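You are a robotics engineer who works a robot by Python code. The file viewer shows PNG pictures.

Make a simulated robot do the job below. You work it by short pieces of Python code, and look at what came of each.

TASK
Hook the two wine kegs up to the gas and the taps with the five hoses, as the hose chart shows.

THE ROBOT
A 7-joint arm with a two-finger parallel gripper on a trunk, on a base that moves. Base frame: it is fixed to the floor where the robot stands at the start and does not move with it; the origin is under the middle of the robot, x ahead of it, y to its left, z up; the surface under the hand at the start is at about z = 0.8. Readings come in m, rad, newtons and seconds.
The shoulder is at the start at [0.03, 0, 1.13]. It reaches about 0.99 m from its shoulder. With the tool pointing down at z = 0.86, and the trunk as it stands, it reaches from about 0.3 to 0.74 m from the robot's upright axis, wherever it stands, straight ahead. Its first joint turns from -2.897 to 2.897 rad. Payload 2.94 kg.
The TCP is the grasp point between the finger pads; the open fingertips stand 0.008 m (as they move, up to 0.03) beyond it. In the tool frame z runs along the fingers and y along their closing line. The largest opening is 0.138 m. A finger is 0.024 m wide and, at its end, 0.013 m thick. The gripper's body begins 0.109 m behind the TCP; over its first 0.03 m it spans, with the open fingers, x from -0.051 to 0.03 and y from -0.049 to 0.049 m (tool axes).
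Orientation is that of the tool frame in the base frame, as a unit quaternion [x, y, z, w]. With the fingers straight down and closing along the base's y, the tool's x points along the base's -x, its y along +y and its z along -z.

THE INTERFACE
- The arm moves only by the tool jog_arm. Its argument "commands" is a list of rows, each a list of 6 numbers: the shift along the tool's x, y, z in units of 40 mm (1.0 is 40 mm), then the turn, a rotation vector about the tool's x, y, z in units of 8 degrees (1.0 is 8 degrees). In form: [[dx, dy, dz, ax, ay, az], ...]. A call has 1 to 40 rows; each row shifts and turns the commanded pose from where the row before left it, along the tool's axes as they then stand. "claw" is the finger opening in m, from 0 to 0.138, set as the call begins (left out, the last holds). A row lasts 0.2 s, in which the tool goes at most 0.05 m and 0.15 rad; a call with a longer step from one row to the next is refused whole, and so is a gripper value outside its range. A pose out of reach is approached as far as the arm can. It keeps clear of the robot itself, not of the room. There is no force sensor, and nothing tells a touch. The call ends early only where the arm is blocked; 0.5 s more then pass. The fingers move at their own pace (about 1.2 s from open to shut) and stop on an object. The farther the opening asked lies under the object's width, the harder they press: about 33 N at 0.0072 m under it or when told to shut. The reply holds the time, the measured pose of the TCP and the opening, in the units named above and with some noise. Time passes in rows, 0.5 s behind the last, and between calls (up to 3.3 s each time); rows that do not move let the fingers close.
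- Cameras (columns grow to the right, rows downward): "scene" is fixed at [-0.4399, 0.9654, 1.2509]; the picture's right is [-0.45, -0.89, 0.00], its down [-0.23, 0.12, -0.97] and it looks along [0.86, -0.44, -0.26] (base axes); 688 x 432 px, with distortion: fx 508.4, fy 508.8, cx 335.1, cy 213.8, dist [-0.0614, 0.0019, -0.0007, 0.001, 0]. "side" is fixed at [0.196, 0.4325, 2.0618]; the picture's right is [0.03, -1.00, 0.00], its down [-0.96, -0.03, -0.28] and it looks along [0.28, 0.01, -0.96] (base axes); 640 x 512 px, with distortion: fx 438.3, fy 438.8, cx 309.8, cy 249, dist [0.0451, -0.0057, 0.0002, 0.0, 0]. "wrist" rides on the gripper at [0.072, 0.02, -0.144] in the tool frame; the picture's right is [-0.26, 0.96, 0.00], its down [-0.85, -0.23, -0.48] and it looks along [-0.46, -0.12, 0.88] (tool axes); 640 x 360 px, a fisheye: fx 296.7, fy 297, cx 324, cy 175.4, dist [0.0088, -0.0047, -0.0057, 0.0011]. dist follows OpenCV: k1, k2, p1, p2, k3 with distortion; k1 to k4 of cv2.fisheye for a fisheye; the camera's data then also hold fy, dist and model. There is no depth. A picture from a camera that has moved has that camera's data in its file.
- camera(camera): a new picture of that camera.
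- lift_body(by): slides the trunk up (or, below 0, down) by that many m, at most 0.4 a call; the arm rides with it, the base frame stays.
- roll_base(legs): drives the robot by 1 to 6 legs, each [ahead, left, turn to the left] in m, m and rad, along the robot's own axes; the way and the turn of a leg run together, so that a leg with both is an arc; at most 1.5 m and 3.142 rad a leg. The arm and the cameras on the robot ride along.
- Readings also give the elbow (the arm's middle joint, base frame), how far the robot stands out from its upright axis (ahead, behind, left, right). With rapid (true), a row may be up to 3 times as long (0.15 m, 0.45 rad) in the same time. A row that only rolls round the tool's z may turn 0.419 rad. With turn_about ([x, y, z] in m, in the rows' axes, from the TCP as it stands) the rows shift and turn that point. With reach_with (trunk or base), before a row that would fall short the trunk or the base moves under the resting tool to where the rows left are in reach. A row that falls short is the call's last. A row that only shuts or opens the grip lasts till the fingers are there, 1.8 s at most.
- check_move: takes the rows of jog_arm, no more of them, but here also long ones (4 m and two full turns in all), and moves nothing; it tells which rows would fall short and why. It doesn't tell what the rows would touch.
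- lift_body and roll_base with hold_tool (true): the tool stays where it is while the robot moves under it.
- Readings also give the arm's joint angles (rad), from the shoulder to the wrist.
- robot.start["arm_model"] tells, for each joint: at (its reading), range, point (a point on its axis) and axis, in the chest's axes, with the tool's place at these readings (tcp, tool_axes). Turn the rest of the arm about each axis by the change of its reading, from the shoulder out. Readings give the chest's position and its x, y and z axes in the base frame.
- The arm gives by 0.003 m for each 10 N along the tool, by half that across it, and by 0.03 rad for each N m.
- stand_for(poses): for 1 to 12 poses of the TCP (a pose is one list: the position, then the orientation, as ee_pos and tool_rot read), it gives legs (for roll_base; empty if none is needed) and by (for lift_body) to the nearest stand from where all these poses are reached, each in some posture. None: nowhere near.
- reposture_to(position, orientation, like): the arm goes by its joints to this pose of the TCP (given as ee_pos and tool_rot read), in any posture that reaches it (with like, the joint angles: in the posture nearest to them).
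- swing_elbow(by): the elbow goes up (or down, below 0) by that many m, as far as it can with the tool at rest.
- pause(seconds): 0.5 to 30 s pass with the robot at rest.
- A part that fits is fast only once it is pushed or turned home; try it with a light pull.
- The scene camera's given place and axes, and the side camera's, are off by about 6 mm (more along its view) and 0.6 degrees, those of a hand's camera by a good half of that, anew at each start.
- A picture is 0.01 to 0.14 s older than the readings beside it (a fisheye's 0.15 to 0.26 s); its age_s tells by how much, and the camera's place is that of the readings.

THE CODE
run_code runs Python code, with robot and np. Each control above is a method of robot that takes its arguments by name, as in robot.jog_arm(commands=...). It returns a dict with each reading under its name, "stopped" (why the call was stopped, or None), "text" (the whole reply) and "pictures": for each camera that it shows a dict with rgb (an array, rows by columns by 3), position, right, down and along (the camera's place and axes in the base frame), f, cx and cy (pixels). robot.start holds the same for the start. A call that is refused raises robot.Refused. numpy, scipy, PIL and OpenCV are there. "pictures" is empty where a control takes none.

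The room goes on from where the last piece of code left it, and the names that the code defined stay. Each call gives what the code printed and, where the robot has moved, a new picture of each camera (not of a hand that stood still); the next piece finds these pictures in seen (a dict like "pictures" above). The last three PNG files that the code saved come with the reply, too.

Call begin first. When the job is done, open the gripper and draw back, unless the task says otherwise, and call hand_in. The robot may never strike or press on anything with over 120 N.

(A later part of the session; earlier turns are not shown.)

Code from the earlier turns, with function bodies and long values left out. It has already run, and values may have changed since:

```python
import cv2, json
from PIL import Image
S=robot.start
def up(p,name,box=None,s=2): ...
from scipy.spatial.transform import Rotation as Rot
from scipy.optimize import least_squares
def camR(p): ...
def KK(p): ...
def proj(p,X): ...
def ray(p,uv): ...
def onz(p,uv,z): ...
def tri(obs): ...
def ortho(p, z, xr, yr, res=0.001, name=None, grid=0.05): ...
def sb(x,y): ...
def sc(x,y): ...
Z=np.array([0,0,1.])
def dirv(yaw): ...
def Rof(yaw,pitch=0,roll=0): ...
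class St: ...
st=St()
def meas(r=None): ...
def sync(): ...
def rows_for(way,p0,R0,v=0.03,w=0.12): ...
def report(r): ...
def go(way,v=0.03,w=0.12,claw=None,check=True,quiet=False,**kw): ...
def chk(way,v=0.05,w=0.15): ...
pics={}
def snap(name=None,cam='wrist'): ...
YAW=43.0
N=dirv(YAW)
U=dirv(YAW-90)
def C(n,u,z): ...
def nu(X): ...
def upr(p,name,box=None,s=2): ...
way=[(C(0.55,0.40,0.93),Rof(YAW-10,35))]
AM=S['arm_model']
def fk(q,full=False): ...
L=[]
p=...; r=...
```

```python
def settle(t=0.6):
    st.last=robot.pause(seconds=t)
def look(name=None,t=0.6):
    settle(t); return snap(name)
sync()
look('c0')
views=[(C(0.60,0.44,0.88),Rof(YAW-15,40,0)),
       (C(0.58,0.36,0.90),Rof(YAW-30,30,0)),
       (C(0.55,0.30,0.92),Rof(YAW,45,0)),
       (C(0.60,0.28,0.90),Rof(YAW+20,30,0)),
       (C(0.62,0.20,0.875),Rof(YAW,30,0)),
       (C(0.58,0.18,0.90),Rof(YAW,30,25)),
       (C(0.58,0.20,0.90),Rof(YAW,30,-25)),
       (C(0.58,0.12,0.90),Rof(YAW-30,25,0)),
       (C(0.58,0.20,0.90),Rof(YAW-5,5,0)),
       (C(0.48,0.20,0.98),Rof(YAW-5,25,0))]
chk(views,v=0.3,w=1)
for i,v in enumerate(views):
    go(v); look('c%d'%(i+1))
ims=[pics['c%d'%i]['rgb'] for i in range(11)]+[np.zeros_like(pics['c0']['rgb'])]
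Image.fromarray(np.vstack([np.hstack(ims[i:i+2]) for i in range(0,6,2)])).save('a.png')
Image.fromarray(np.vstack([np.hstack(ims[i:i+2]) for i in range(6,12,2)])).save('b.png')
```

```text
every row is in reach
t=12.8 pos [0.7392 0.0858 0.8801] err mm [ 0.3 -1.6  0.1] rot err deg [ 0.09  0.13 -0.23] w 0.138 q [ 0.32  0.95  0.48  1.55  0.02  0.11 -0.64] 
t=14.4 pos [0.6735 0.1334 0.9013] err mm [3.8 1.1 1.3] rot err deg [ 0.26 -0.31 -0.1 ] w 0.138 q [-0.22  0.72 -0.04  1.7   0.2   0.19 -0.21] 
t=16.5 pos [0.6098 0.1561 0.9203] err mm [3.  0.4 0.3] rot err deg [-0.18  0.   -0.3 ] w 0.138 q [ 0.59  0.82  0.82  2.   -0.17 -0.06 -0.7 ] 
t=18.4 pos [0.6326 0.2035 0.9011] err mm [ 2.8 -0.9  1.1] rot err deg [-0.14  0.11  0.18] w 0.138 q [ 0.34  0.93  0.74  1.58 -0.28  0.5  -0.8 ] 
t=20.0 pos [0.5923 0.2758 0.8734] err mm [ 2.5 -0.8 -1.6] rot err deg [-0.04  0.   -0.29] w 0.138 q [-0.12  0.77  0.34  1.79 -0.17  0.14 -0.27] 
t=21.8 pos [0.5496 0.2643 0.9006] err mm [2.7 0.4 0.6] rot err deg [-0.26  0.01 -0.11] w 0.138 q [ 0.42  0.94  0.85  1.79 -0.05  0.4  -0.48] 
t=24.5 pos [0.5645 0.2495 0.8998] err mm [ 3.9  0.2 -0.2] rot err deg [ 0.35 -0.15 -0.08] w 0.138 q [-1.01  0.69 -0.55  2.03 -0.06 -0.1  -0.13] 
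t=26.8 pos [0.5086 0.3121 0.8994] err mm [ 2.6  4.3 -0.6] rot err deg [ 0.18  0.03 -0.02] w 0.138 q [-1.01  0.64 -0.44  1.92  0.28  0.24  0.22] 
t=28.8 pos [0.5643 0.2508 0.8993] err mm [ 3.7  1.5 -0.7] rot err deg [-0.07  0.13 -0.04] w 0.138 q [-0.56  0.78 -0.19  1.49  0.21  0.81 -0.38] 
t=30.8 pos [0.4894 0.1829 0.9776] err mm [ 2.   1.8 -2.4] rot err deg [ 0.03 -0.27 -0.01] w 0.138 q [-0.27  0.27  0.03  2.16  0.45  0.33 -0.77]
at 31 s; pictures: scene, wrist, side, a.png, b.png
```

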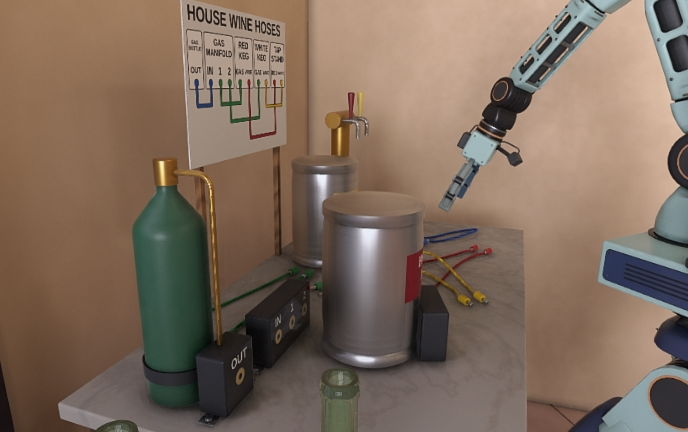

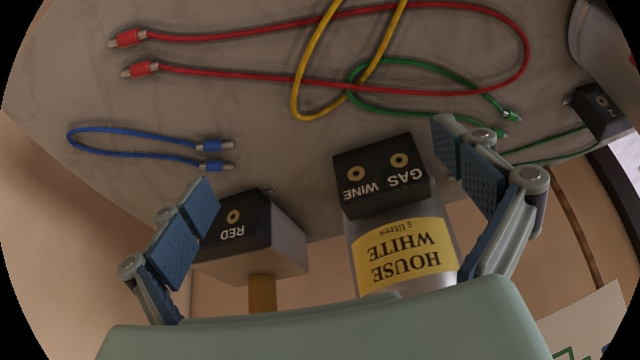

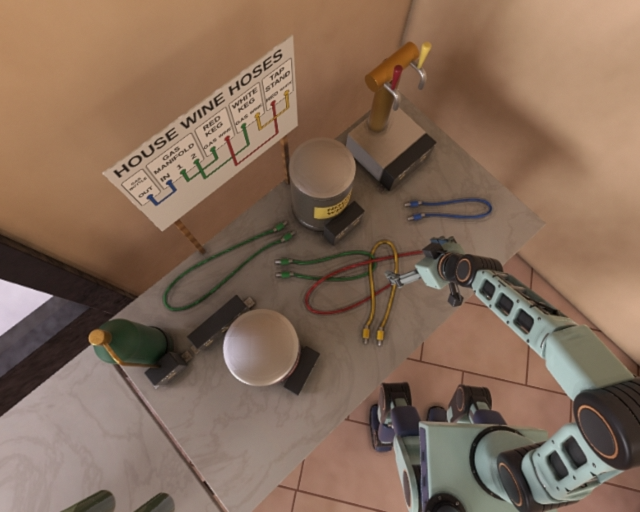

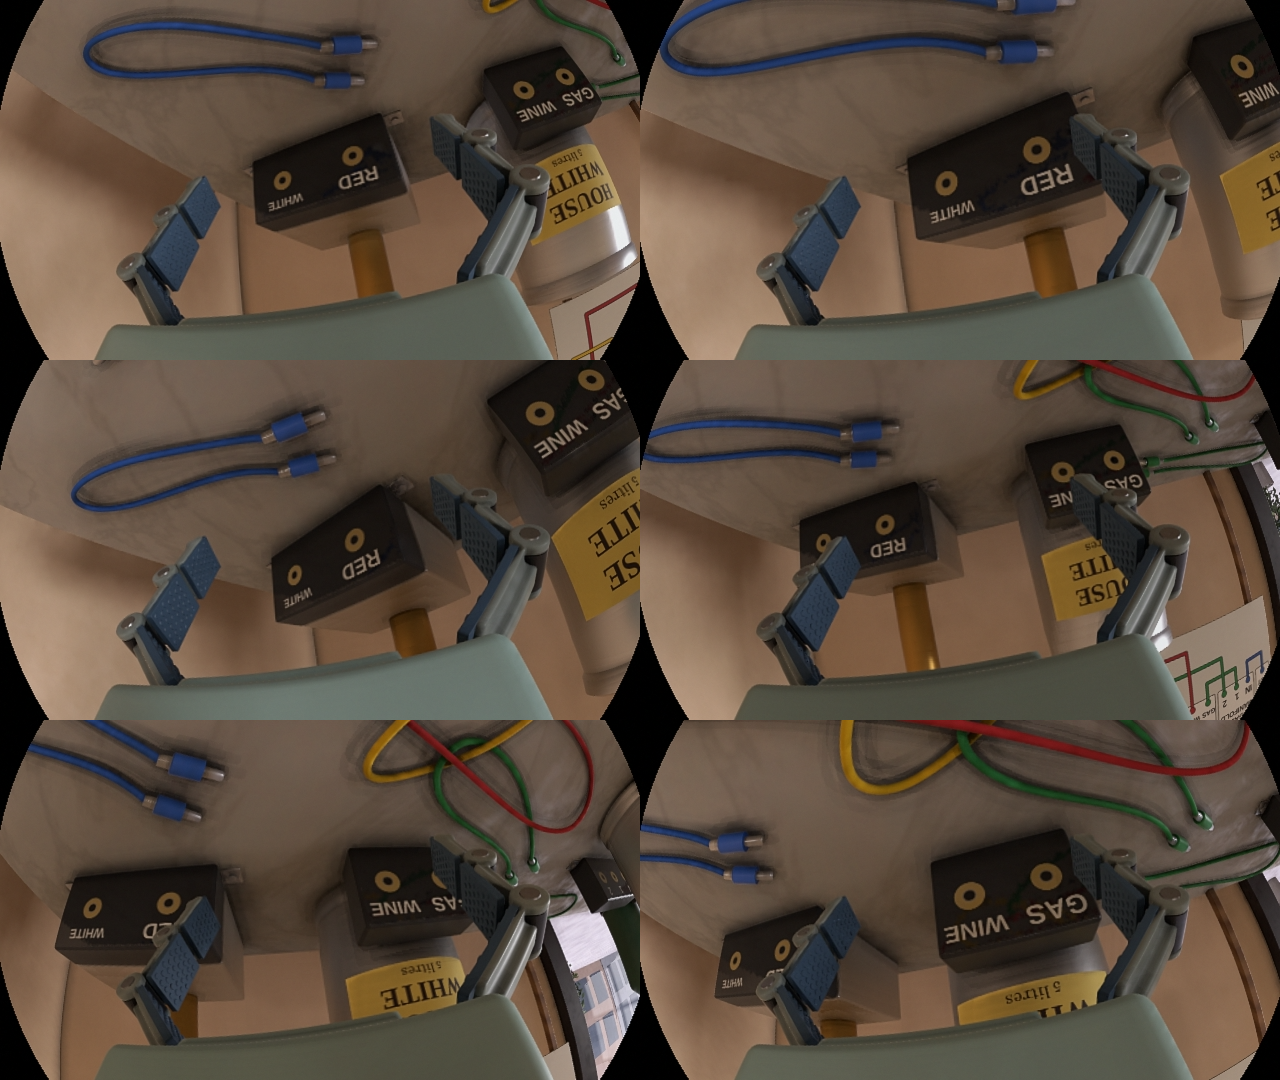

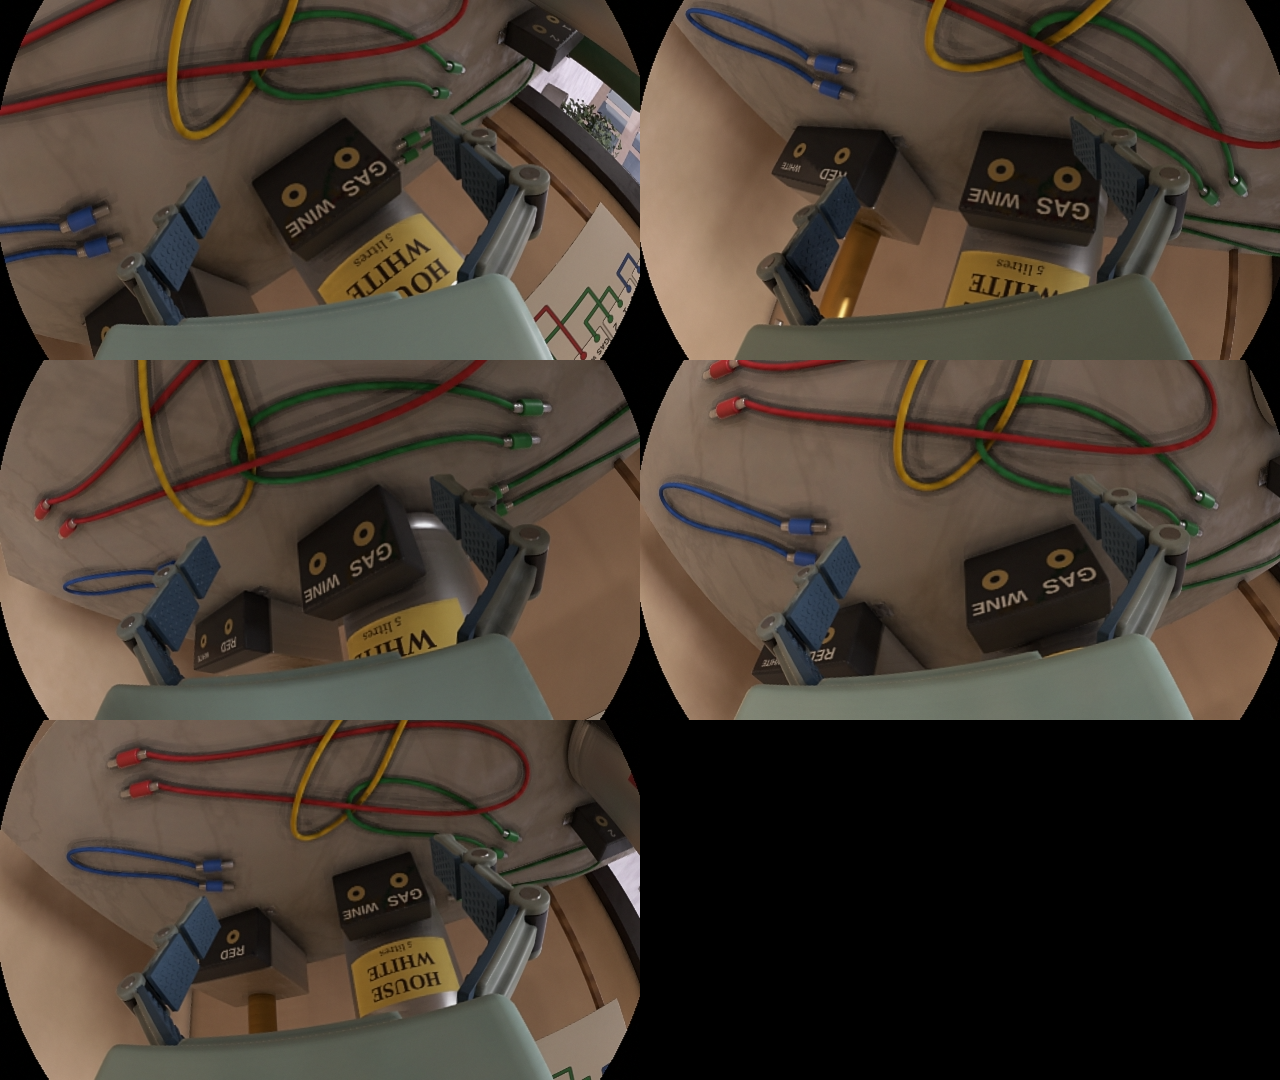

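```python
from scipy import ndimage as ndi
def rectify(p,X,a,b,ha,hb,res):
    s=np.arange(-ha,ha+res/2,res); t=np.arange(-hb,hb+res/2,res)
    Sg,Tg=np.meshgrid(s,t)
    P=X+Sg[...,None]*a+Tg[...,None]*b
    uv=proj(p,P).astype(np.float32)
    return cv2.remap(p['rgb'],uv[...,0],uv[...,1],cv2.INTER_CUBIC),Sg,Tg
def onplane(p,uv,X,n):
    r=ray(p,uv); return p['position']+r*((X-p['position'])@n)/(r@n)
def ringfit(p,X,yaw,ro=0.0108,ri=0.0045,search=0.006,ret=False):
    a=dirv(yaw-90); res=0.0002; h=ro+0.003+search
    im,Sg,Tg=rectify(p,X,a,-Z,h,h,res)
    f=im.astype(np.float32); g=f[...,0]*0.6+f[...,1]*0.4-f[...,2]*0.8
    k=int((ro+0.003)/res); yy,xx=np.mgrid[-k:k+1,-k:k+1]*res; rr=np.hypot(xx,yy)
    T=cv2.GaussianBlur(((rr<ro)&(rr>ri)).astype(np.float32),(0,0),2.0)
    m=cv2.matchTemplate(g,T,cv2.TM_CCOEFF_NORMED); _,sc_,_,loc=cv2.minMaxLoc(m)
    x0=Sg[0,loc[0]+k]; y0=Tg[loc[1]+k,0]
    sel=np.hypot(Sg-x0,Tg-y0)<ro+0.003
    s=Sg[sel][::2];t=Tg[sel][::2];v=g[sel][::2]
    def res_(z):
        r=np.hypot(s-z[0]/1e3,t-z[1]/1e3)*1e3
        return z[4]+z[5]/(1+np.exp(np.clip((r-z[2])/z[6],-40,40)))/(1+np.exp(np.clip((z[3]-r)/z[6],-40,40)))-v
    o=least_squares(res_,[x0*1e3,y0*1e3,ro*1e3,ri*1e3,v.min(),np.ptp(v),0.4]); z=o.x
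    Xc=X+a*z[0]/1e3-Z*z[1]/1e3
    q=np.sqrt(np.mean(o.fun**2))/abs(z[5])
    if ret: return proj(p,Xc),sc_,z,q,im
    return proj(p,Xc),sc_,z,q
ports={}
ports['WG']=tri([(pics['c5'],(406,156)),(pics['c8'],(364,173)),(pics['c0'],(565,77))])[0]
ports['WW']=tri([(pics['c5'],(328,176)),(pics['c8'],(317,204)),(pics['c0'],(524,90))])[0]
ports['TR']=tri([(pics['c1'],(396,149)),(pics['c4'],(171,183)),(pics['c0'],(352,156))])[0]
ports['TW']=tri([(pics['c1'],(306,183)),(pics['c4'],(92,188)),(pics['c0'],(282,181))])[0]
for k in ports: print(k,ports[k],nu(ports[k]))
obs=[]; tiles=[]
for i in range(11):
    p=pics['c%d'%i]; row=[]
    for k in ports:
        uv=proj(p,ports[k])
        try: uv2,s_,z,q,im=ringfit(p,ports[k],43,ret=True)
        except Exception as e: row.append(np.zeros((150,150,3),np.uint8)); continue
        row.append(cv2.resize(im,(150,150)))
        print(i,k,np.round(uv2,1),round(s_,2),np.round(z,2),round(q,3))
        if s_>0.85 and q<0.09: obs.append(('c%d'%i,k,uv2))
    tiles.append(np.vstack(row))
Image.fromarray(np.hstack(tiles)).save('a.png')
```

```text
WG [0.5935 0.3558 0.8412] [0.6767 0.1446 0.8412]
WW [0.6347 0.311  0.8427] [0.6763 0.2054 0.8427]
TR [0.8032 0.1853 0.8318] [0.7138 0.4123 0.8318]
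TW [0.8627 0.1132 0.8367] [0.7082 0.5056 0.8367]
0 WG [564.8  76. ] 0.86 [ 0.16  1.25 12.28  4.51  3.66 56.34  0.89] 0.047
0 WW [523.5  89.5] 0.87 [ 0.43  1.62 12.13  4.62  5.87 54.34  0.8 ] 0.037
0 TR [352.1 155.3] 0.76 [ 1.12  1.93 12.77  4.94  7.35 52.45  0.92] 0.029
0 TW [282. 180.] 0.82 [ 0.32  2.17 12.51  4.74  6.54 56.04  1.01] 0.032
1 WG [648.3  58.9] 0.04 [ -5.12  -7.89  20.28  -4.45   8.94 -30.94  81.98] 0.003
1 WW [602.   65.7] 0.85 [-0.19  1.73 12.13  4.8   8.75 52.6   0.65] 0.05
1 TR [396.2 149.3] 0.68 [-0.78 -1.23 13.06  5.2   9.24 48.44  0.63] 0.034
1 TW [305.8 182.8] 0.78 [-0.05 -0.07 12.62  4.95  8.43 53.89  0.74] 0.039
2 WG [590.9  19.2] 0.83 [-2.98  2.23 12.27  4.87  8.12 50.47  0.65] 0.042
2 WW [539.5  52.6] 0.84 [-2.24  2.45 12.2   4.85  8.22 51.12  0.59] 0.042
2 TR [353.9 179.5] 0.51 [ 9.08  4.29 13.25  5.14  8.33 49.83  0.9 ] 0.035
2 TW [294.1 214.7] 0.74 [ 7.3   3.72 12.68  4.77  8.95 54.96  1.08] 0.045
3 WG [473.9  99.8] 0.87 [-0.08 -0.21 12.16  4.63  4.24 53.5   0.82] 0.033
3 WW [422.3 111.5] 0.88 [-0.21  0.49 11.74  4.67 11.88 44.58  0.71] 0.1
3 TR [244.5 164.2] 0.78 [ 4.45 -2.94 12.7   4.88  6.59 52.16  0.94] 0.027
3 TW [182.8 182.4] 0.81 [ 1.72 -1.69 12.43  4.45  6.46 48.36  1.08] 0.129
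4 WG [437.  161.1] 0.45 [  6.7   -3.82   0.7    0.69   5.31 221.     2.7 ] 0.043
4 WW [387.2 160.8] 0.89 [-1.12 -0.26 11.97  4.65  7.3  53.12  0.73] 0.042
4 TR [168.2 182.6] 0.74 [ 2.47  0.57 12.87  5.08  8.86 53.5   0.78] 0.033
4 TW [ 91.9 187.5] 0.82 [ 0.01  0.22 12.43  4.84  9.9  54.14  0.83] 0.041
5 WG [405.8 155.7] 0.86 [-0.95  0.14 12.1   4.79  8.33 48.41  0.55] 0.039
5 WW [329.  175.2] 0.87 [-1.69  0.25 12.04  4.78  8.74 52.15  0.56] 0.041
5 TR [141.7 229.7] 0.18 [16.07 -0.5  12.7   5.23 18.99 43.14  0.62] 0.151
5 TW [ 94.7 240.4] 0.54 [ 9.61 -0.56 12.73  4.57 14.87 51.68  1.08] 0.057
6 WG [346.3 157.3] 0.88 [-2.56  0.32 12.02  4.73  7.02 51.01  0.71] 0.032
6 WW [293.6 194.5] 0.88 [-3.23  0.59 12.    4.72  7.69 51.16  0.7 ] 0.041
6 TR [29697.3 29578.4] 0.2 [1057.4  -250.16 1086.3  -758.34   -1.74   25.1     0.73] 0.068
6 TW [104.8 333.2] 0.65 [ 5.81  4.23  9.5   2.31 23.82 20.54  0.84] 0.425
7 WG [427.  178.1] 0.87 [ 0.73 -1.5  12.05  4.76  7.35 47.95  0.64] 0.034
7 WW [360.5 169.4] 0.87 [-0.07 -1.25 12.05  4.71  8.01 49.76  0.7 ] 0.041
7 TR [201.2 155.4] 0.18 [18.92 -3.54 13.34  5.21  9.7  53.06  1.06] 0.019
7 TW [159.1 149.7] 0.25 [12.38 -2.71 12.82  4.47 11.71 53.3   1.33] 0.054
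8 WG [363.2 173.1] 0.87 [ 1.47  0.6  12.09  4.76  7.22 48.97  0.76] 0.036
8 WW [316.9 203. ] 0.88 [ 0.38  0.63 12.02  4.59  8.04 49.57  0.88] 0.042
8 TR [229.9 269.3] 0.29 [26.83 -3.32 41.11  8.98  4.62  7.17  2.6 ] 0.076
8 TW [202.8 281.3] 0.01 [24.05  1.94 13.2   4.5  13.75 50.    2.46] 0.027
9 WG [419.6 197.8] 0.86 [-0.26  0.85 12.14  4.71  7.48 54.7   0.75] 0.043
9 WW [354.6 219. ] 0.88 [-0.8   0.39 12.02  4.69  8.22 56.14  0.77] 0.044
9 TR [186.  275.2] 0.14 [  20.26    8.12   13.62 -306.53   12.15   44.75    0.81] 0.134
9 TW [ 48.5 385.6] 0.38 [ 165.78 -184.83  250.19  189.73    3.05   29.1     0.65] 0.143
10 WG [398.6 159.7] 0.88 [ 0.4  -0.49 12.15  4.39  0.66 59.12  1.15] 0.032
10 WW [355.6 173. ] 0.88 [-0.42 -0.35 11.98  4.54  7.13 50.12  1.01] 0.037
10 TR [232.4 216.3] 0.4 [10.59  1.33 12.86  4.47  8.31 50.58  1.25] 0.041
10 TW [139.2 292.2] 0.27 [ 125.51 -108.36  169.11 -633.39   -8.6     6.57    1.18] 0.371
at 31 s; pictures: a.png
```

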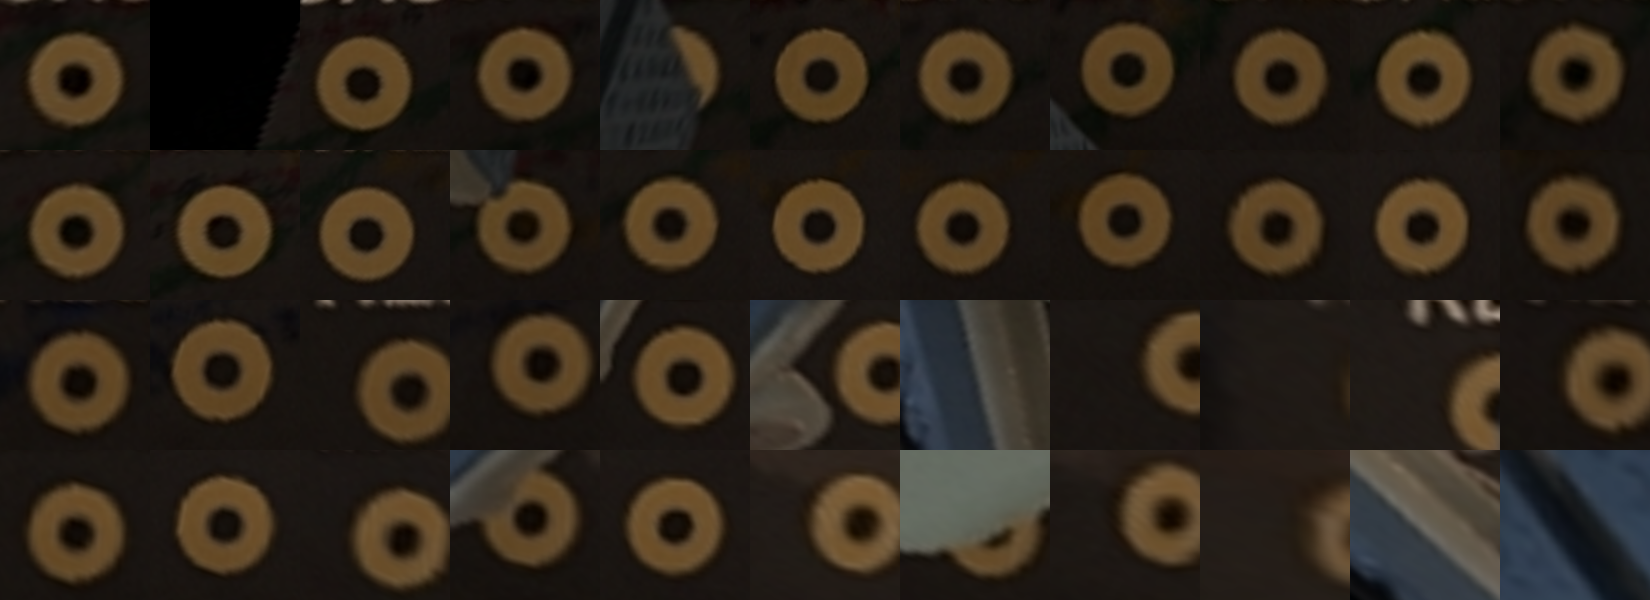

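```python
names=['c%d'%i for i in range(11)]
# nominal hand-eye
ts=[];Rs=[]
for n_ in names:
    p=pics[n_]; pe,Re=p['ee']; ts.append(Re.T@(p['position']-pe)); Rs.append(Re.T@camR(p))
t_nom=np.mean(ts,0); R_nom=Rot.from_matrix(Rs).mean().as_matrix(); print(t_nom,np.std(ts,0)); print(R_nom.T)
HE=np.zeros(6)
def cal(p,he=None):
    he=HE if he is None else he
    q=dict(p.get('raw',p)); raw=p.get('raw',p); R=camR(raw)
    q['position']=raw['position']+R@he[:3]; R2=R@Rot.from_rotvec(he[3:6]).as_matrix()
    q['right'],q['down'],q['along']=R2.T; q['raw']=raw
    Rt=R@R_nom.T; q['tool']=(raw['position']-Rt@t_nom,Rt)
    return q
ports['TR']=tri([(pics['c1'],(396.2,149.3)),(pics['c4'],(168.2,182.6)),(pics['c0'],(352.1,155.3)),(pics['c7'],(201.2,155.4))])[0]
ports['TW']=tri([(pics['c1'],(305.8,182.8)),(pics['c4'],(91.9,187.5)),(pics['c0'],(282,180)),(pics['c7'],(159.1,149.7))])[0]
for it in range(2):
    obs=[]
    for n_ in names:
        p=cal(pics[n_])
        for k in ports:
            try: uv2,s_,z,q=ringfit(p,ports[k],43,ro=0.012,ri=0.00475,search=0.008)
            except Exception as e: continue
            if s_>0.88 and q<0.07: obs.append((n_,k,uv2))
    keys=list(ports)
    def resid(x):
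        he=x[:6]; cs={n_:cal(pics[n_],he) for n_ in names}
        r=[proj(cs[n_],x[6+3*keys.index(k):9+3*keys.index(k)])-uv for n_,k,uv in obs]
        return np.concatenate([np.ravel(r),he[:3]/0.003*0.3,he[3:]/0.006*0.3])
    o=least_squares(resid,np.concatenate([HE]+[ports[k] for k in keys]),x_scale=0.001)
    HE=o.x[:6]
    for i,k in enumerate(keys): ports[k]=o.x[6+3*i:9+3*i]
    print(len(obs),'rms',np.sqrt(np.mean(o.fun[:-6]**2)),'HE',HE[:3]*1e3,np.degrees(HE[3:]))
cov=np.linalg.inv(o.jac.T@o.jac)*np.mean(o.fun[:-6]**2); print(np.sqrt(np.diag(cov))*1e3)
for (n_,k,uv),r in zip(obs,o.fun[:-6].reshape(-1,2)): print(n_,k,np.round(uv),np.round(r,2))
for k in ports: print(k,ports[k],nu(ports[k]))
print(np.linalg.norm(ports['WG']-ports['WW']),np.linalg.norm(ports['TR']-ports['TW']))
```

```text
[ 0.0716  0.0215 -0.144 ] [0.0008 0.0009 0.0011]
[[-0.2625  0.9649  0.0002]
 [-0.8487 -0.2308 -0.4758]
 [-0.4591 -0.1251  0.8796]]
34 rms 0.4501349315871219 HE [ 2.3668  2.1512 -2.8032] [0.1895 0.2054 0.3657]
34 rms 0.45042174468363644 HE [ 2.3662  2.1513 -2.8033] [0.1894 0.2052 0.3654]
[0.5261 0.5923 0.3644 1.4379 1.5155 0.8855 0.3973 0.5113 0.5063 0.3823 0.4477 0.4827 0.6899 0.5032 0.5409 1.1765 0.5029 0.6711]
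c0 WG [565.  76.] [ 0.52 -0.11]
c0 WW [523.  89.] [ 0.69 -0.1 ]
c0 TR [352. 155.] [0.51 0.2 ]
c0 TW [282. 180.] [0.26 0.36]
c1 WW [602.  66.] [ 0.2  -0.04]
c1 TR [396. 149.] [ 0.33 -0.35]
c1 TW [306. 183.] [ 0.26 -0.35]
c2 WG [591.  19.] [-0.94  0.3 ]
c2 WW [540.  53.] [-0.79  0.33]
c2 TR [354. 180.] [-0.07 -0.01]
c2 TW [294. 215.] [ 0.2  -0.07]
c3 WG [474. 100.] [-0.04  0.56]
c3 TR [244. 164.] [-0.11  0.12]
c4 WW [387. 161.] [-0.16  0.37]
c4 TR [168. 183.] [-1.01  0.11]
c4 TW [ 92. 187.] [-0.96  0.01]
c5 WG [406. 156.] [-0.14  0.71]
c5 WW [329. 175.] [-0.27  0.56]
c5 TR [142. 230.] [-0.42  0.08]
c5 TW [ 95. 240.] [-0.41 -0.07]
c6 WG [346. 157.] [-0.39  0.34]
c6 WW [294. 195.] [-0.44  0.37]
c7 WG [427. 178.] [-0.11  0.58]
c7 WW [360. 169.] [0.08 0.46]
c7 TR [202. 155.] [0.61 0.2 ]
c7 TW [159. 150.] [0.72 0.08]
c8 WG [363. 173.] [ 0.15 -0.62]
c8 WW [317. 203.] [ 0.31 -0.59]
c8 TR [228. 266.] [ 0.36 -0.27]
c9 WG [420. 198.] [ 0.54 -1.24]
c9 WW [355. 219.] [ 0.44 -1.02]
c10 WG [399. 160.] [ 0.06 -0.34]
c10 WW [356. 173.] [ 0.07 -0.29]
c10 TR [233. 216.] [-0.05 -0.35]
WG [0.5897 0.3571 0.8459] [0.6749 0.141  0.8459]
WW [0.6314 0.314  0.8457] [0.6759 0.2009 0.8457]
TR [0.7842 0.177  0.8446] [0.6942 0.4053 0.8446]
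TW [0.8471 0.1121 0.8442] [0.696  0.4957 0.8442]
0.05994954185660403 0.09044483319392951
at 31 s; pictures: none, as the robot has not moved
```

```python
for n_ in names:
    p=pics[n_]; c=cal(p); pe,Re=p['ee']
    print(n_,'ee-camtool',np.round((pe-c['tool'][0])*1e3,1),np.round(np.degrees(Rot.from_matrix(Re@c['tool'][1].T).as_rotvec()),2),'cmd-camtool',np.round((p['cmd'][0]-c['tool'][0])*1e3,1),np.round(np.degrees(Rot.from_matrix(p['cmd'][1]@c['tool'][1].T).as_rotvec()),2))
def alt(p,src):
    q=dict(p); pe,Re=p[src]; q['position']=pe+Re@t_nom; q['right'],q['down'],q['along']=(Re@R_nom).T; return q
for src in ['ee','cmd']:
    al={n_:alt(pics[n_],src) for n_ in names}
    def resid2(x):
        he=x[:6]; cs={n_:cal(al[n_],he) for n_ in names}
        r=[proj(cs[n_],x[6+3*keys.index(k):9+3*keys.index(k)])-uv for n_,k,uv in obs]
        return np.concatenate([np.ravel(r),he[:3]/0.003*0.3,he[3:]/0.006*0.3])
    o2=least_squares(resid2,np.concatenate([HE]+[ports[k] for k in keys]),x_scale=0.001)
    print(src,np.sqrt(np.mean(o2.fun[:-6]**2)),o2.x)
# test whether the rows start from the old aim or the measured pose
for i in range(4):
    r=robot.jog_arm(commands=[[0,0,0,0,0,0]]); st.last=r; c=cal(snap())
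    print(r['ee_pos'],c['tool'][0],r['joint angles'],fk(r['joint angles'])[0]+r['chest position'])
```

```text
c0 ee-camtool [-2.2  0.3  0.7] [ 0.03 -0.09  0.16] cmd-camtool [-2.1  0.1  0.5] [0.   0.02 0.17]
c1 ee-camtool [-0.1 -0.8 -0.4] [-0.04 -0.01 -0.12] cmd-camtool [-0.2  0.5 -0.3] [-0.06 -0.    0.16]
c2 ee-camtool [ 1.6 -1.   0.8] [-0.12  0.12 -0.  ] cmd-camtool [-2.2 -2.5 -0.3] [-0.22  0.19  0.02]
c3 ee-camtool [-1.1  0.   0.3] [-0.02  0.01 -0.02] cmd-camtool [-4.2 -0.4  0.1] [ 0.06 -0.03  0.24]
c4 ee-camtool [ 0.3 -1.6  1.3] [0.07 0.03 0.04] cmd-camtool [-2.5 -0.5  0.2] [ 0.03 -0.06 -0.05]
c5 ee-camtool [ 1.2 -0.4  0.6] [ 0.08 -0.02 -0.08] cmd-camtool [-1.9 -0.5  2.2] [ 0.23 -0.07 -0.15]
c6 ee-camtool [ 0.4 -0.4  0.1] [-0.08 -0.02 -0.05] cmd-camtool [-2.5 -0.5 -0.2] [ 0.18 -0.04  0.06]
c7 ee-camtool [ 0.8  0.2 -0.9] [0.1  0.12 0.05] cmd-camtool [-3.1 -0.1 -0.4] [-0.22  0.26  0.04]
c8 ee-camtool [ 1.1  1.2 -1.7] [-0.03 -0.03 -0.06] cmd-camtool [-1.6 -2.7 -1.1] [-0.27 -0.06 -0.29]
c9 ee-camtool [-0.7  0.5 -0.3] [-0.06  0.12  0.09] cmd-camtool [-4.5 -0.9  0.4] [0.08 0.14 0.13]
c10 ee-camtool [-0.4  0.4 -0.9] [ 0.08 -0.04 -0.01] cmd-camtool [-2.6 -1.4  1.6] [0.16 0.15 0.12]
ee 0.5136601287763796 [ 0.0032 -0.0001 -0.0033 -0.0041 -0.0051  0.0087  0.591   0.3564  0.8449  0.633   0.3132  0.8446  0.7836  0.1742  0.8451  0.8452  0.1089  0.8455]
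cmd 0.9166274710831536 [ 0.0015 -0.0012 -0.0054  0.002   0.0024  0.0105  0.5835  0.3533  0.8458  0.6264  0.311   0.8446  0.7763  0.1729  0.8444  0.8371  0.1085  0.8446]
[0.4897, 0.1829, 0.9775] [0.49   0.1824 0.9784] [-0.274, 0.276, 0.024, 2.154, 0.449, 0.332, -0.763] [0.4887 0.182  0.9782]
[0.4897, 0.1829, 0.9774] [0.49   0.1824 0.9784] [-0.274, 0.276, 0.024, 2.154, 0.449, 0.332, -0.763] [0.4887 0.182  0.9782]
[0.4897, 0.1829, 0.9775] [0.49   0.1824 0.9784] [-0.274, 0.276, 0.024, 2.154, 0.449, 0.332, -0.763] [0.4887 0.182  0.9782]
[0.4897, 0.1829, 0.9775] [0.49   0.1824 0.9784] [-0.274, 0.276, 0.024, 2.154, 0.449, 0.332, -0.763] [0.4887 0.182  0.9782]
at 33 s; pictures: scene, wrist, side
```

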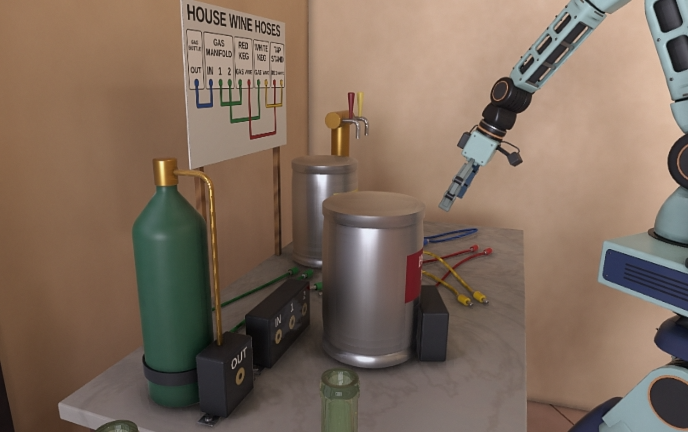

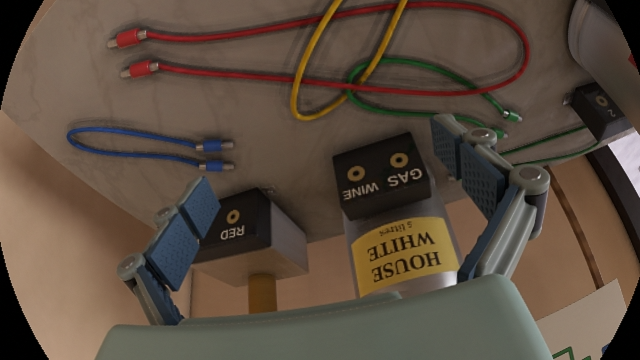

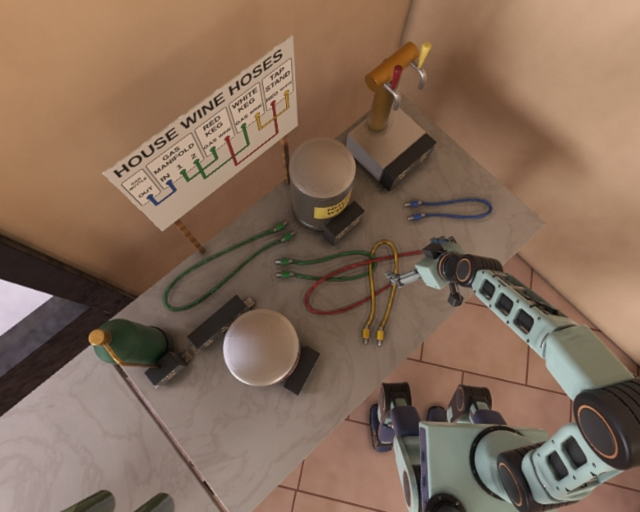

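```python
st.p=st.p+np.array([0.0026,0.0006,-0.0002])
def look(name=None,t=0.6):
    settle(t); p=cal(snap())
    if name: pics[name]=p
    return p
for n_ in names+['s1','s2','s3']: pics[n_]=cal(pics[n_])
go((np.array([0.66,0.10,0.90]),Rof(80,5)),claw=0.05); p=look('b1'); up(p,'a.png')
go((np.array([0.66,0.10,0.90]),Rof(80,5)),claw=0.018); settle(1.0); p=look('b2'); up(p,'b.png')
print(st.last['gripper_width'])
ortho(pics['b1'],0.809,(0.64,0.78),(0.04,0.2),0.00015,'c.png',0.01);
```

```text
t=34.4 pos [0.6591 0.0985 0.899 ] err mm [-0.9 -1.5 -1. ] rot err deg [0.39 0.23 0.18] w 0.0503 q [-0.1   0.94  0.03  1.16  0.08  1.03 -1.32] 
t=35.7 pos [0.659  0.0988 0.8995] err mm [-1.  -1.2 -0.5] rot err deg [ 0.21  0.1  -0.06] w 0.0185 q [-0.1   0.93  0.03  1.17  0.08  1.02 -1.31] 
0.0185
at 37 s; pictures: scene, wrist, side, a.png, b.png, c.png
```

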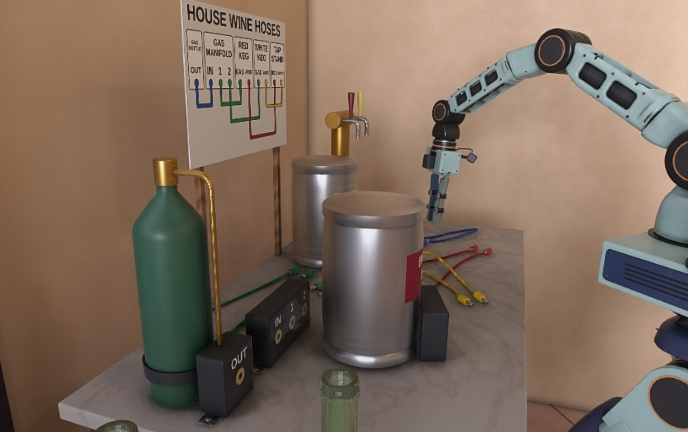

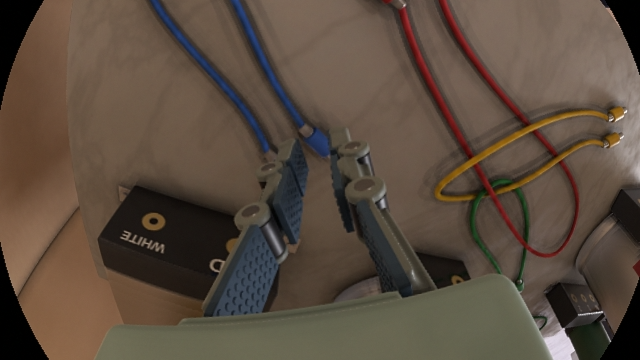

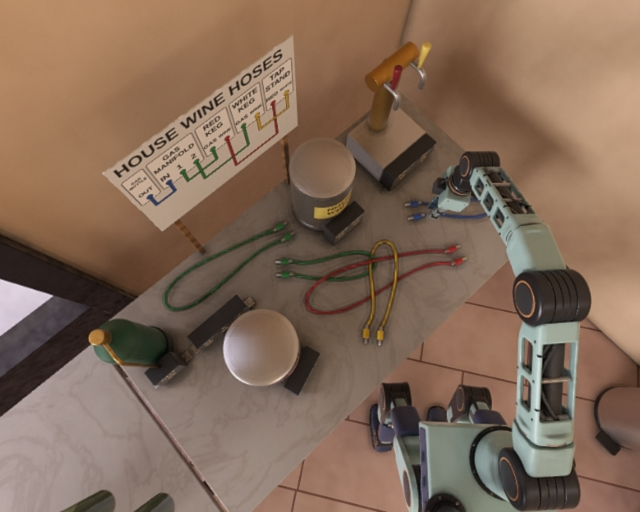

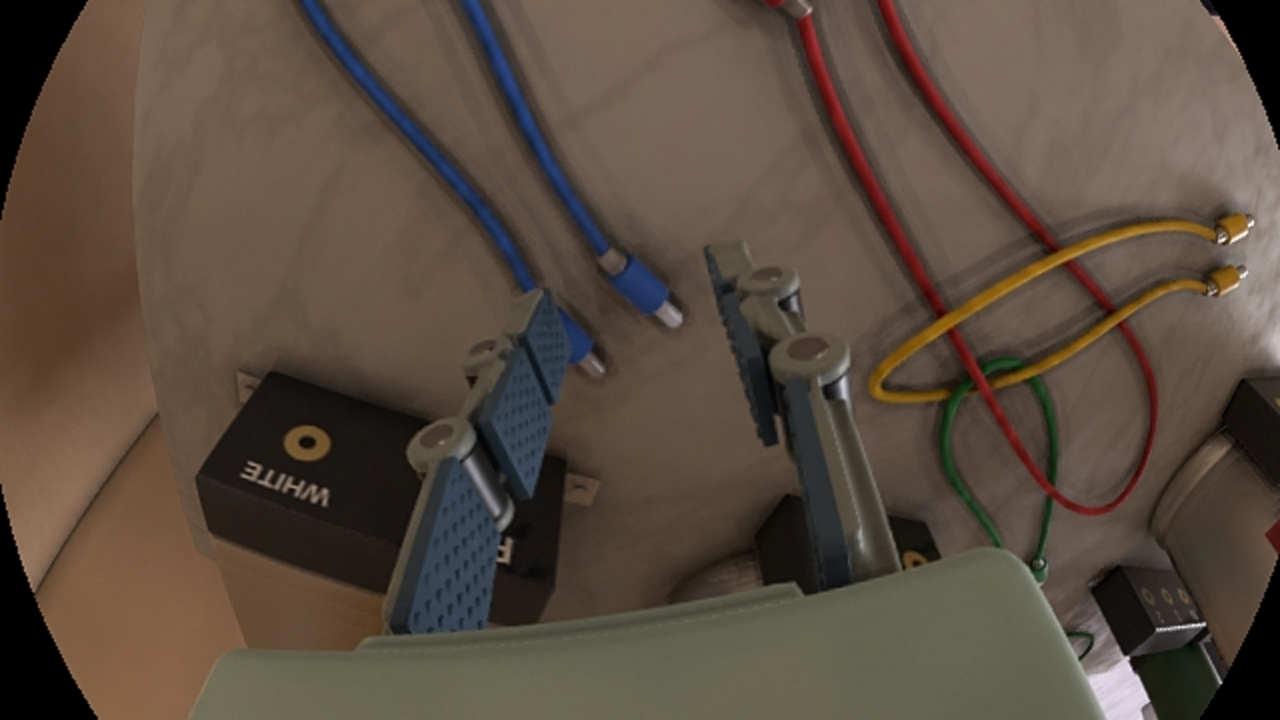

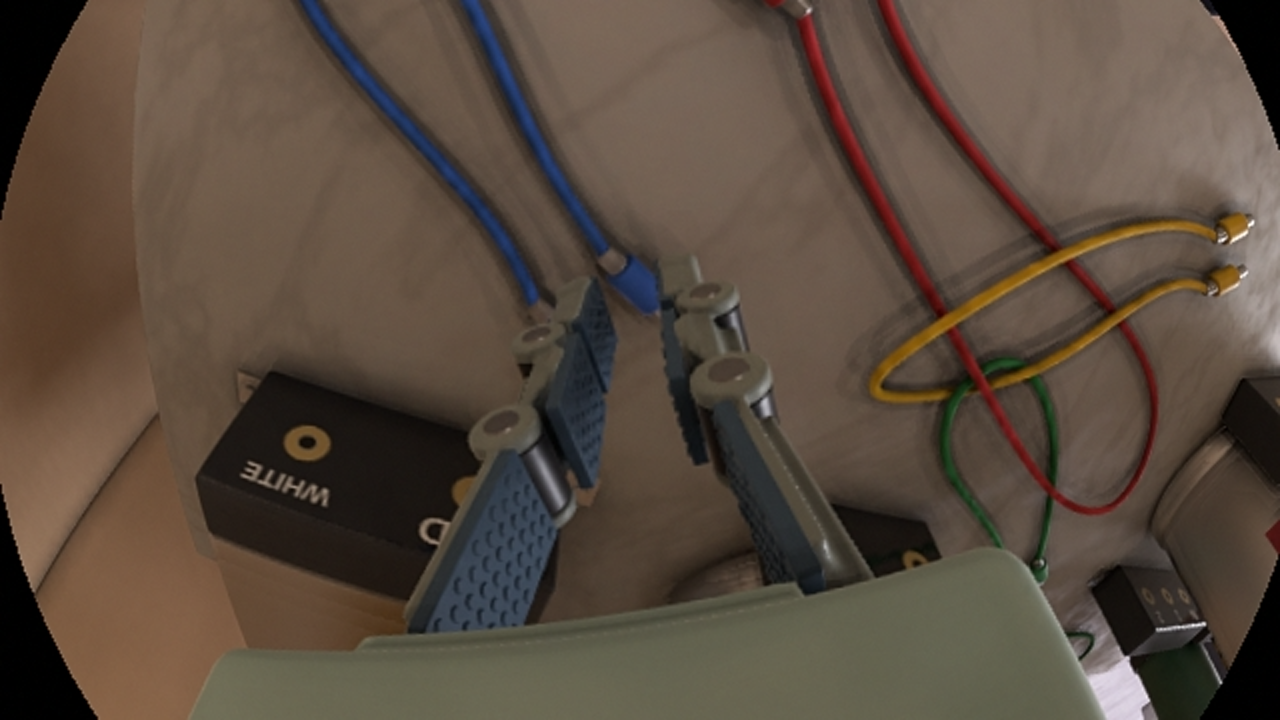

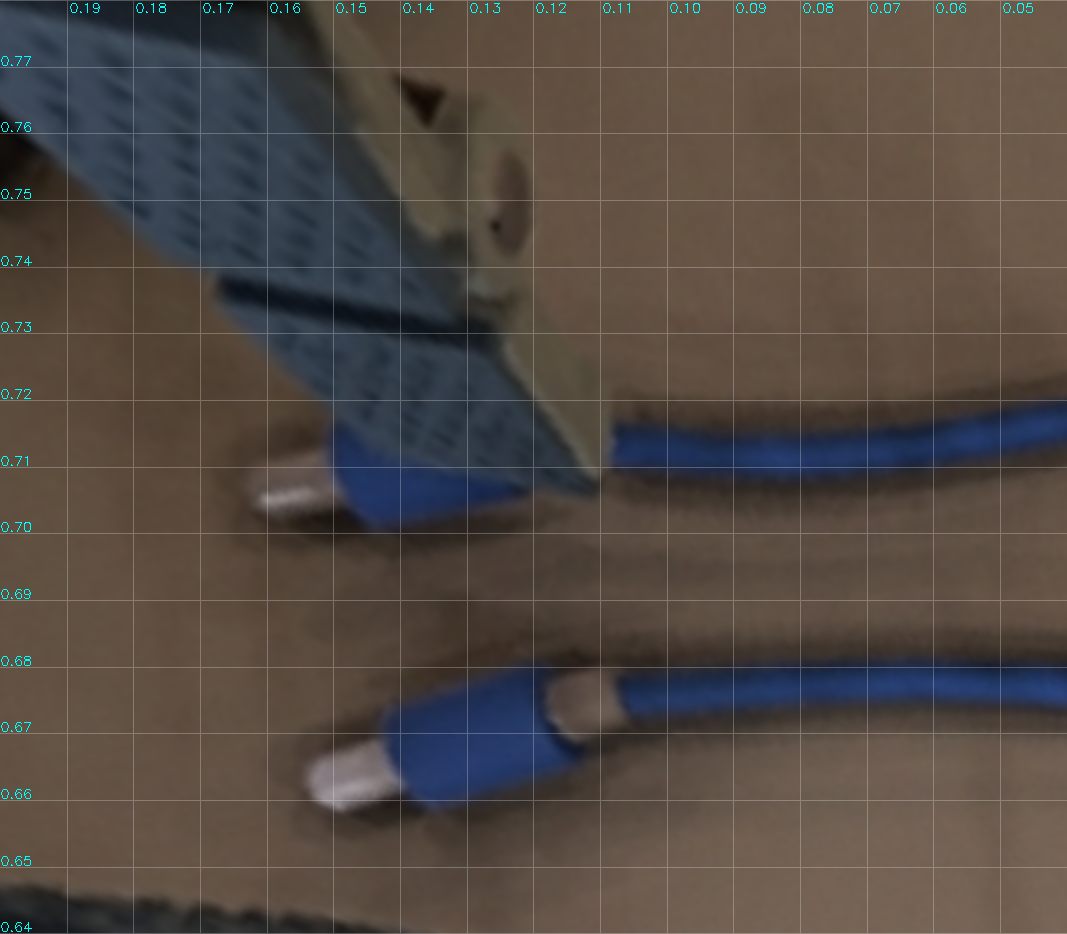

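```python
def toolcam(p):
    q=dict(p); pt,Rt=p['tool']
    q['position']=Rt.T@(p['position']-pt); q['right'],q['down'],q['along']=(Rt.T@camR(p)).T; return q
TC=toolcam(pics['b2']); print(TC['position'])
ex,ey,ez=np.eye(3)
def h2(x,y): return ((x+.5)/2-.5,(y+.5)/2-.5)
for nm,uv in [('b2 L',(596,278)),('b2 R',(659,260)),('b1 L',(545,288)),('b1 R',(704,247)),('open L',(408,352)),('open R',(862,234))]:
    print(nm,onplane(TC,h2(*uv),np.array([0.012,0,0]),ex))
for nm,uv in [('b2 L',(616,325)),('b1 L',(570,340)),('open L',(441,412))]:
    print(nm,onplane(TC,h2(*uv),np.array([-0.012,0,0]),ex))
def cyl(a,b,r,n=24):
    d=b-a; d=d/np.linalg.norm(d); e1=np.cross(d,[0.3,0.5,0.8]); e1/=np.linalg.norm(e1); e2=np.cross(d,e1)
    t=np.linspace(0,2*np.pi,n,endpoint=False); c=np.outer(np.cos(t),e1)*r+np.outer(np.sin(t),e2)*r
    return np.vstack([a+c,b+c])
PL=dict(r=0.0075,l=0.022,rn=0.0045,ln=0.015,rf=0.005,lf=0.010)
def plugparts(c,d,PL_=None):
    P=PL_ or PL; h=P['l']/2
    return [cyl(c-d*h,c+d*h,P['r']),cyl(c+d*h,c+d*(h+P['ln']),P['rn']),cyl(c-d*(h+P['lf']),c-d*h,P['rf'])]
def crop(p,X,half=30,s=8):
    uv=proj(p,X) if len(X)==3 else np.array(X); x0=int(round(uv[0]))-half; y0=int(round(uv[1]))-half
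    pad=np.pad(p['rgb'],((200,200),(200,200),(0,0)))
    im=pad[y0+200:y0+200+2*half,x0+200:x0+200+2*half]
    im=np.ascontiguousarray(cv2.resize(im,None,fx=s,fy=s,interpolation=cv2.INTER_CUBIC))
    return im,(lambda q:(np.asarray(q)-[x0,y0]+0.5)*s-0.5)
def drawplug(im,f,p,c,d,col=(0,255,255)):
    for pts in plugparts(c,d):
        h=cv2.convexHull(f(proj(p,pts)).astype(np.float32)); cv2.polylines(im,[np.round(h*8).astype(np.int32)],True,col,1,cv2.LINE_AA,3)
def bright(im,g=0.7): return (255*(im/255.)**g).astype(np.uint8)
def colormap(rgb,color):
    f=rgb.astype(np.float32)+2; s=f.sum(-1); r,g,b=f[...,0]/s,f[...,1]/s,f[...,2]/s
    if color=='blue': return np.clip((b-r+0.10)/0.45,0,1)
    if color=='green': return np.clip((g-r+0.06)/0.38,0,1)
    if color=='red': return np.clip((r-g-0.08)/0.45,0,1)
    if color=='yellow': return np.clip(((r+g)/2-b-0.10)/0.36,0,1)
c=np.array([0.6685,0.129,0.8075]); d=dirv(106)
T=[]
for n_ in ['b1','c0','c2','c3','c4','c5','c6','c9']:
    im,f=crop(pics[n_],c,40,5); im=bright(im); drawplug(im,f,pics[n_],c,d); T.append(im)
Image.fromarray(np.vstack([np.hstack(T[:4]),np.hstack(T[4:])])).save('a.png')
```

```text
[ 0.0704  0.0236 -0.1475]
b2 L [ 0.012 -0.008  0.02 ]
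b2 R [0.012  0.0118 0.0212]
b1 L [ 0.012  -0.0251  0.0237]
b1 R [0.012  0.0259 0.0225]
open L [ 0.012  -0.067   0.0024]
open R [0.012  0.069  0.0023]
b2 L [-0.012  -0.0096  0.0362]
b1 L [-0.012  -0.0261  0.0336]
open L [-0.012  -0.0676  0.0048]
at 37 s; pictures: a.png
```

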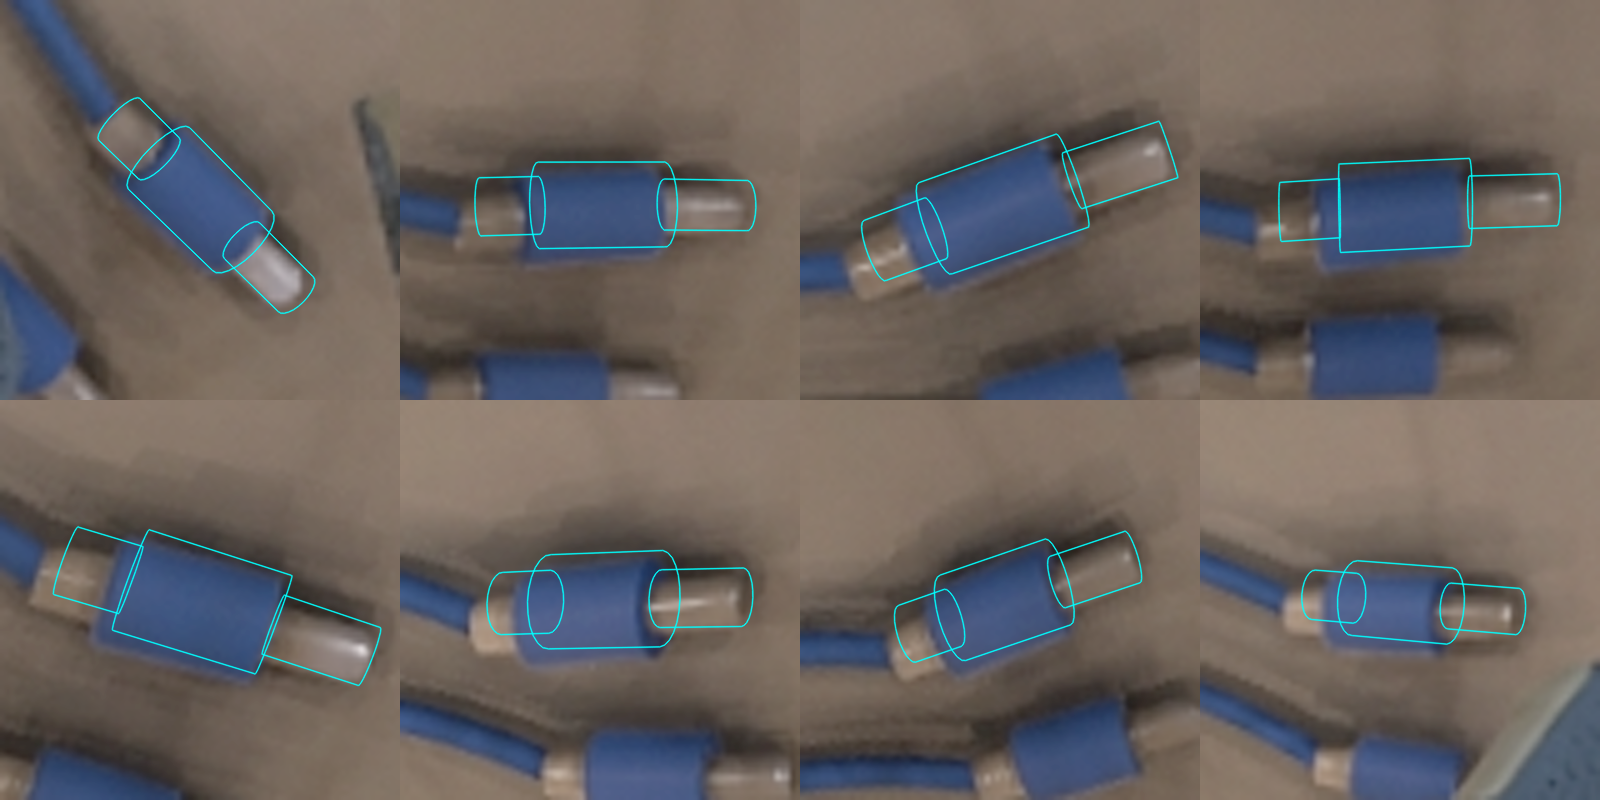

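```python
from scipy.spatial import ConvexHull
def sdhull(pts2,G):
    H=ConvexHull(pts2).equations
    return (G@H[:,:2].T+H[:,2]).max(1)   # >0 outside
def dvec(yaw,el): return dirv(yaw)*np.cos(np.radians(el))+Z*np.sin(np.radians(el))
def ang(d): return np.degrees(np.arctan2(d[1],d[0])),np.degrees(np.arcsin(d[2]/np.linalg.norm(d)))
def sig(s,w=0.42): return 1/(1+np.exp(np.clip(s/w,-30,30)))
def bodymask(p,c,d,G,P=None):
    P=P or PL
    b,n,f=[proj(p,x) for x in plugparts(c,d,P)]
    m=sig(sdhull(b,G)); v=(p['position']-c)@d
    if v<-P['l']/2: m=m*(1-sig(sdhull(f,G)))
    elif v>P['l']/2: m=m*(1-sig(sdhull(n,G)))
    return m
def fitplug(ps,color,c,d,dims=False,prior=None,iters=2,marg=5):
    yaw,el=ang(d); x=np.array([*(c*1e3),yaw,el]+([PL['r']*1e3,PL['l']*1e3,PL['rf']*1e3] if dims else []))
    def un(x):
        P=dict(PL)
        if dims: P['r'],P['l'],P['rf']=x[5:8]/1e3
        return x[:3]/1e3,dvec(x[3],x[4]),P
    for it in range(iters):
        c,d,P=un(x); D=[]
        for p in ps:
            b=proj(p,plugparts(c,d,P)[0]); lo=np.maximum(np.floor(b.min(0))-marg-1,0).astype(int); hi=np.minimum(np.ceil(b.max(0))+marg+1,[p['rgb'].shape[1]-1,p['rgb'].shape[0]-1]).astype(int)
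            gx,gy=np.meshgrid(np.arange(lo[0],hi[0]+1),np.arange(lo[1],hi[1]+1)); G=np.stack([gx.ravel(),gy.ravel()],1)
            hose=proj(p,cyl(c-d*(P['l']/2+0.008),c-d*(P['l']/2+0.03),0.0045))
            keep=(sdhull(b,G)<marg)&(sdhull(hose,G)>0.5)
            G=G[keep]; cm=colormap(p['rgb'],color)[G[:,1],G[:,0]]
            D.append((p,G.astype(float),cm))
        def res(x):
            c,d,P=un(x); R=[]
            for p,G,cm in D:
                m=bodymask(p,c,d,G,P); lo=np.percentile(cm,15); hi=np.percentile(cm,85)
                R.append(m-np.clip((cm-lo)/(hi-lo),0,1))
            if prior: R.append(np.atleast_1d(prior(c,d)))
            return np.concatenate(R)
        o=least_squares(res,x,diff_step=None,x_scale=np.array([1,1,1,3,3]+([1,1,1] if dims else [])),loss='soft_l1',f_scale=0.3); x=o.x
    c,d,P=un(x)
    return c,d,P,np.sqrt(np.mean(o.fun**2))
vs=[pics[n_] for n_ in ['b1','c0','c2','c3','c4','c5','c6','c9','c7','c10']]
c,d,P,e=fitplug(vs,'blue',c,d,dims=True); print(c,ang(d),P,e)
PL.update(P)
def showplug(vs,c,d,name='a.png',half=40,s=5,ncol=4):
    T=[]
    for p in vs:
        im,f=crop(p,c,half,s); im=bright(im); drawplug(im,f,p,c,d); T.append(im)
    ncol=min(ncol,len(T))
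    while len(T)%ncol: T.append(T[0]*0)
    im=np.vstack([np.hstack(T[i:i+ncol]) for i in range(0,len(T),ncol)])
    if name: Image.fromarray(im).save(name)
    return im
showplug(vs[:8],c,d);
```

```text
[0.67   0.1271 0.8087] (np.float64(105.22930886077236), np.float64(-4.839746454169757)) {'r': np.float64(0.007721640585688101), 'l': np.float64(0.023586602276733457), 'rn': 0.0045, 'ln': 0.015, 'rf': np.float64(0.004370546528436378), 'lf': 0.01} 0.11002778414915039
at 37 s; pictures: a.png
```

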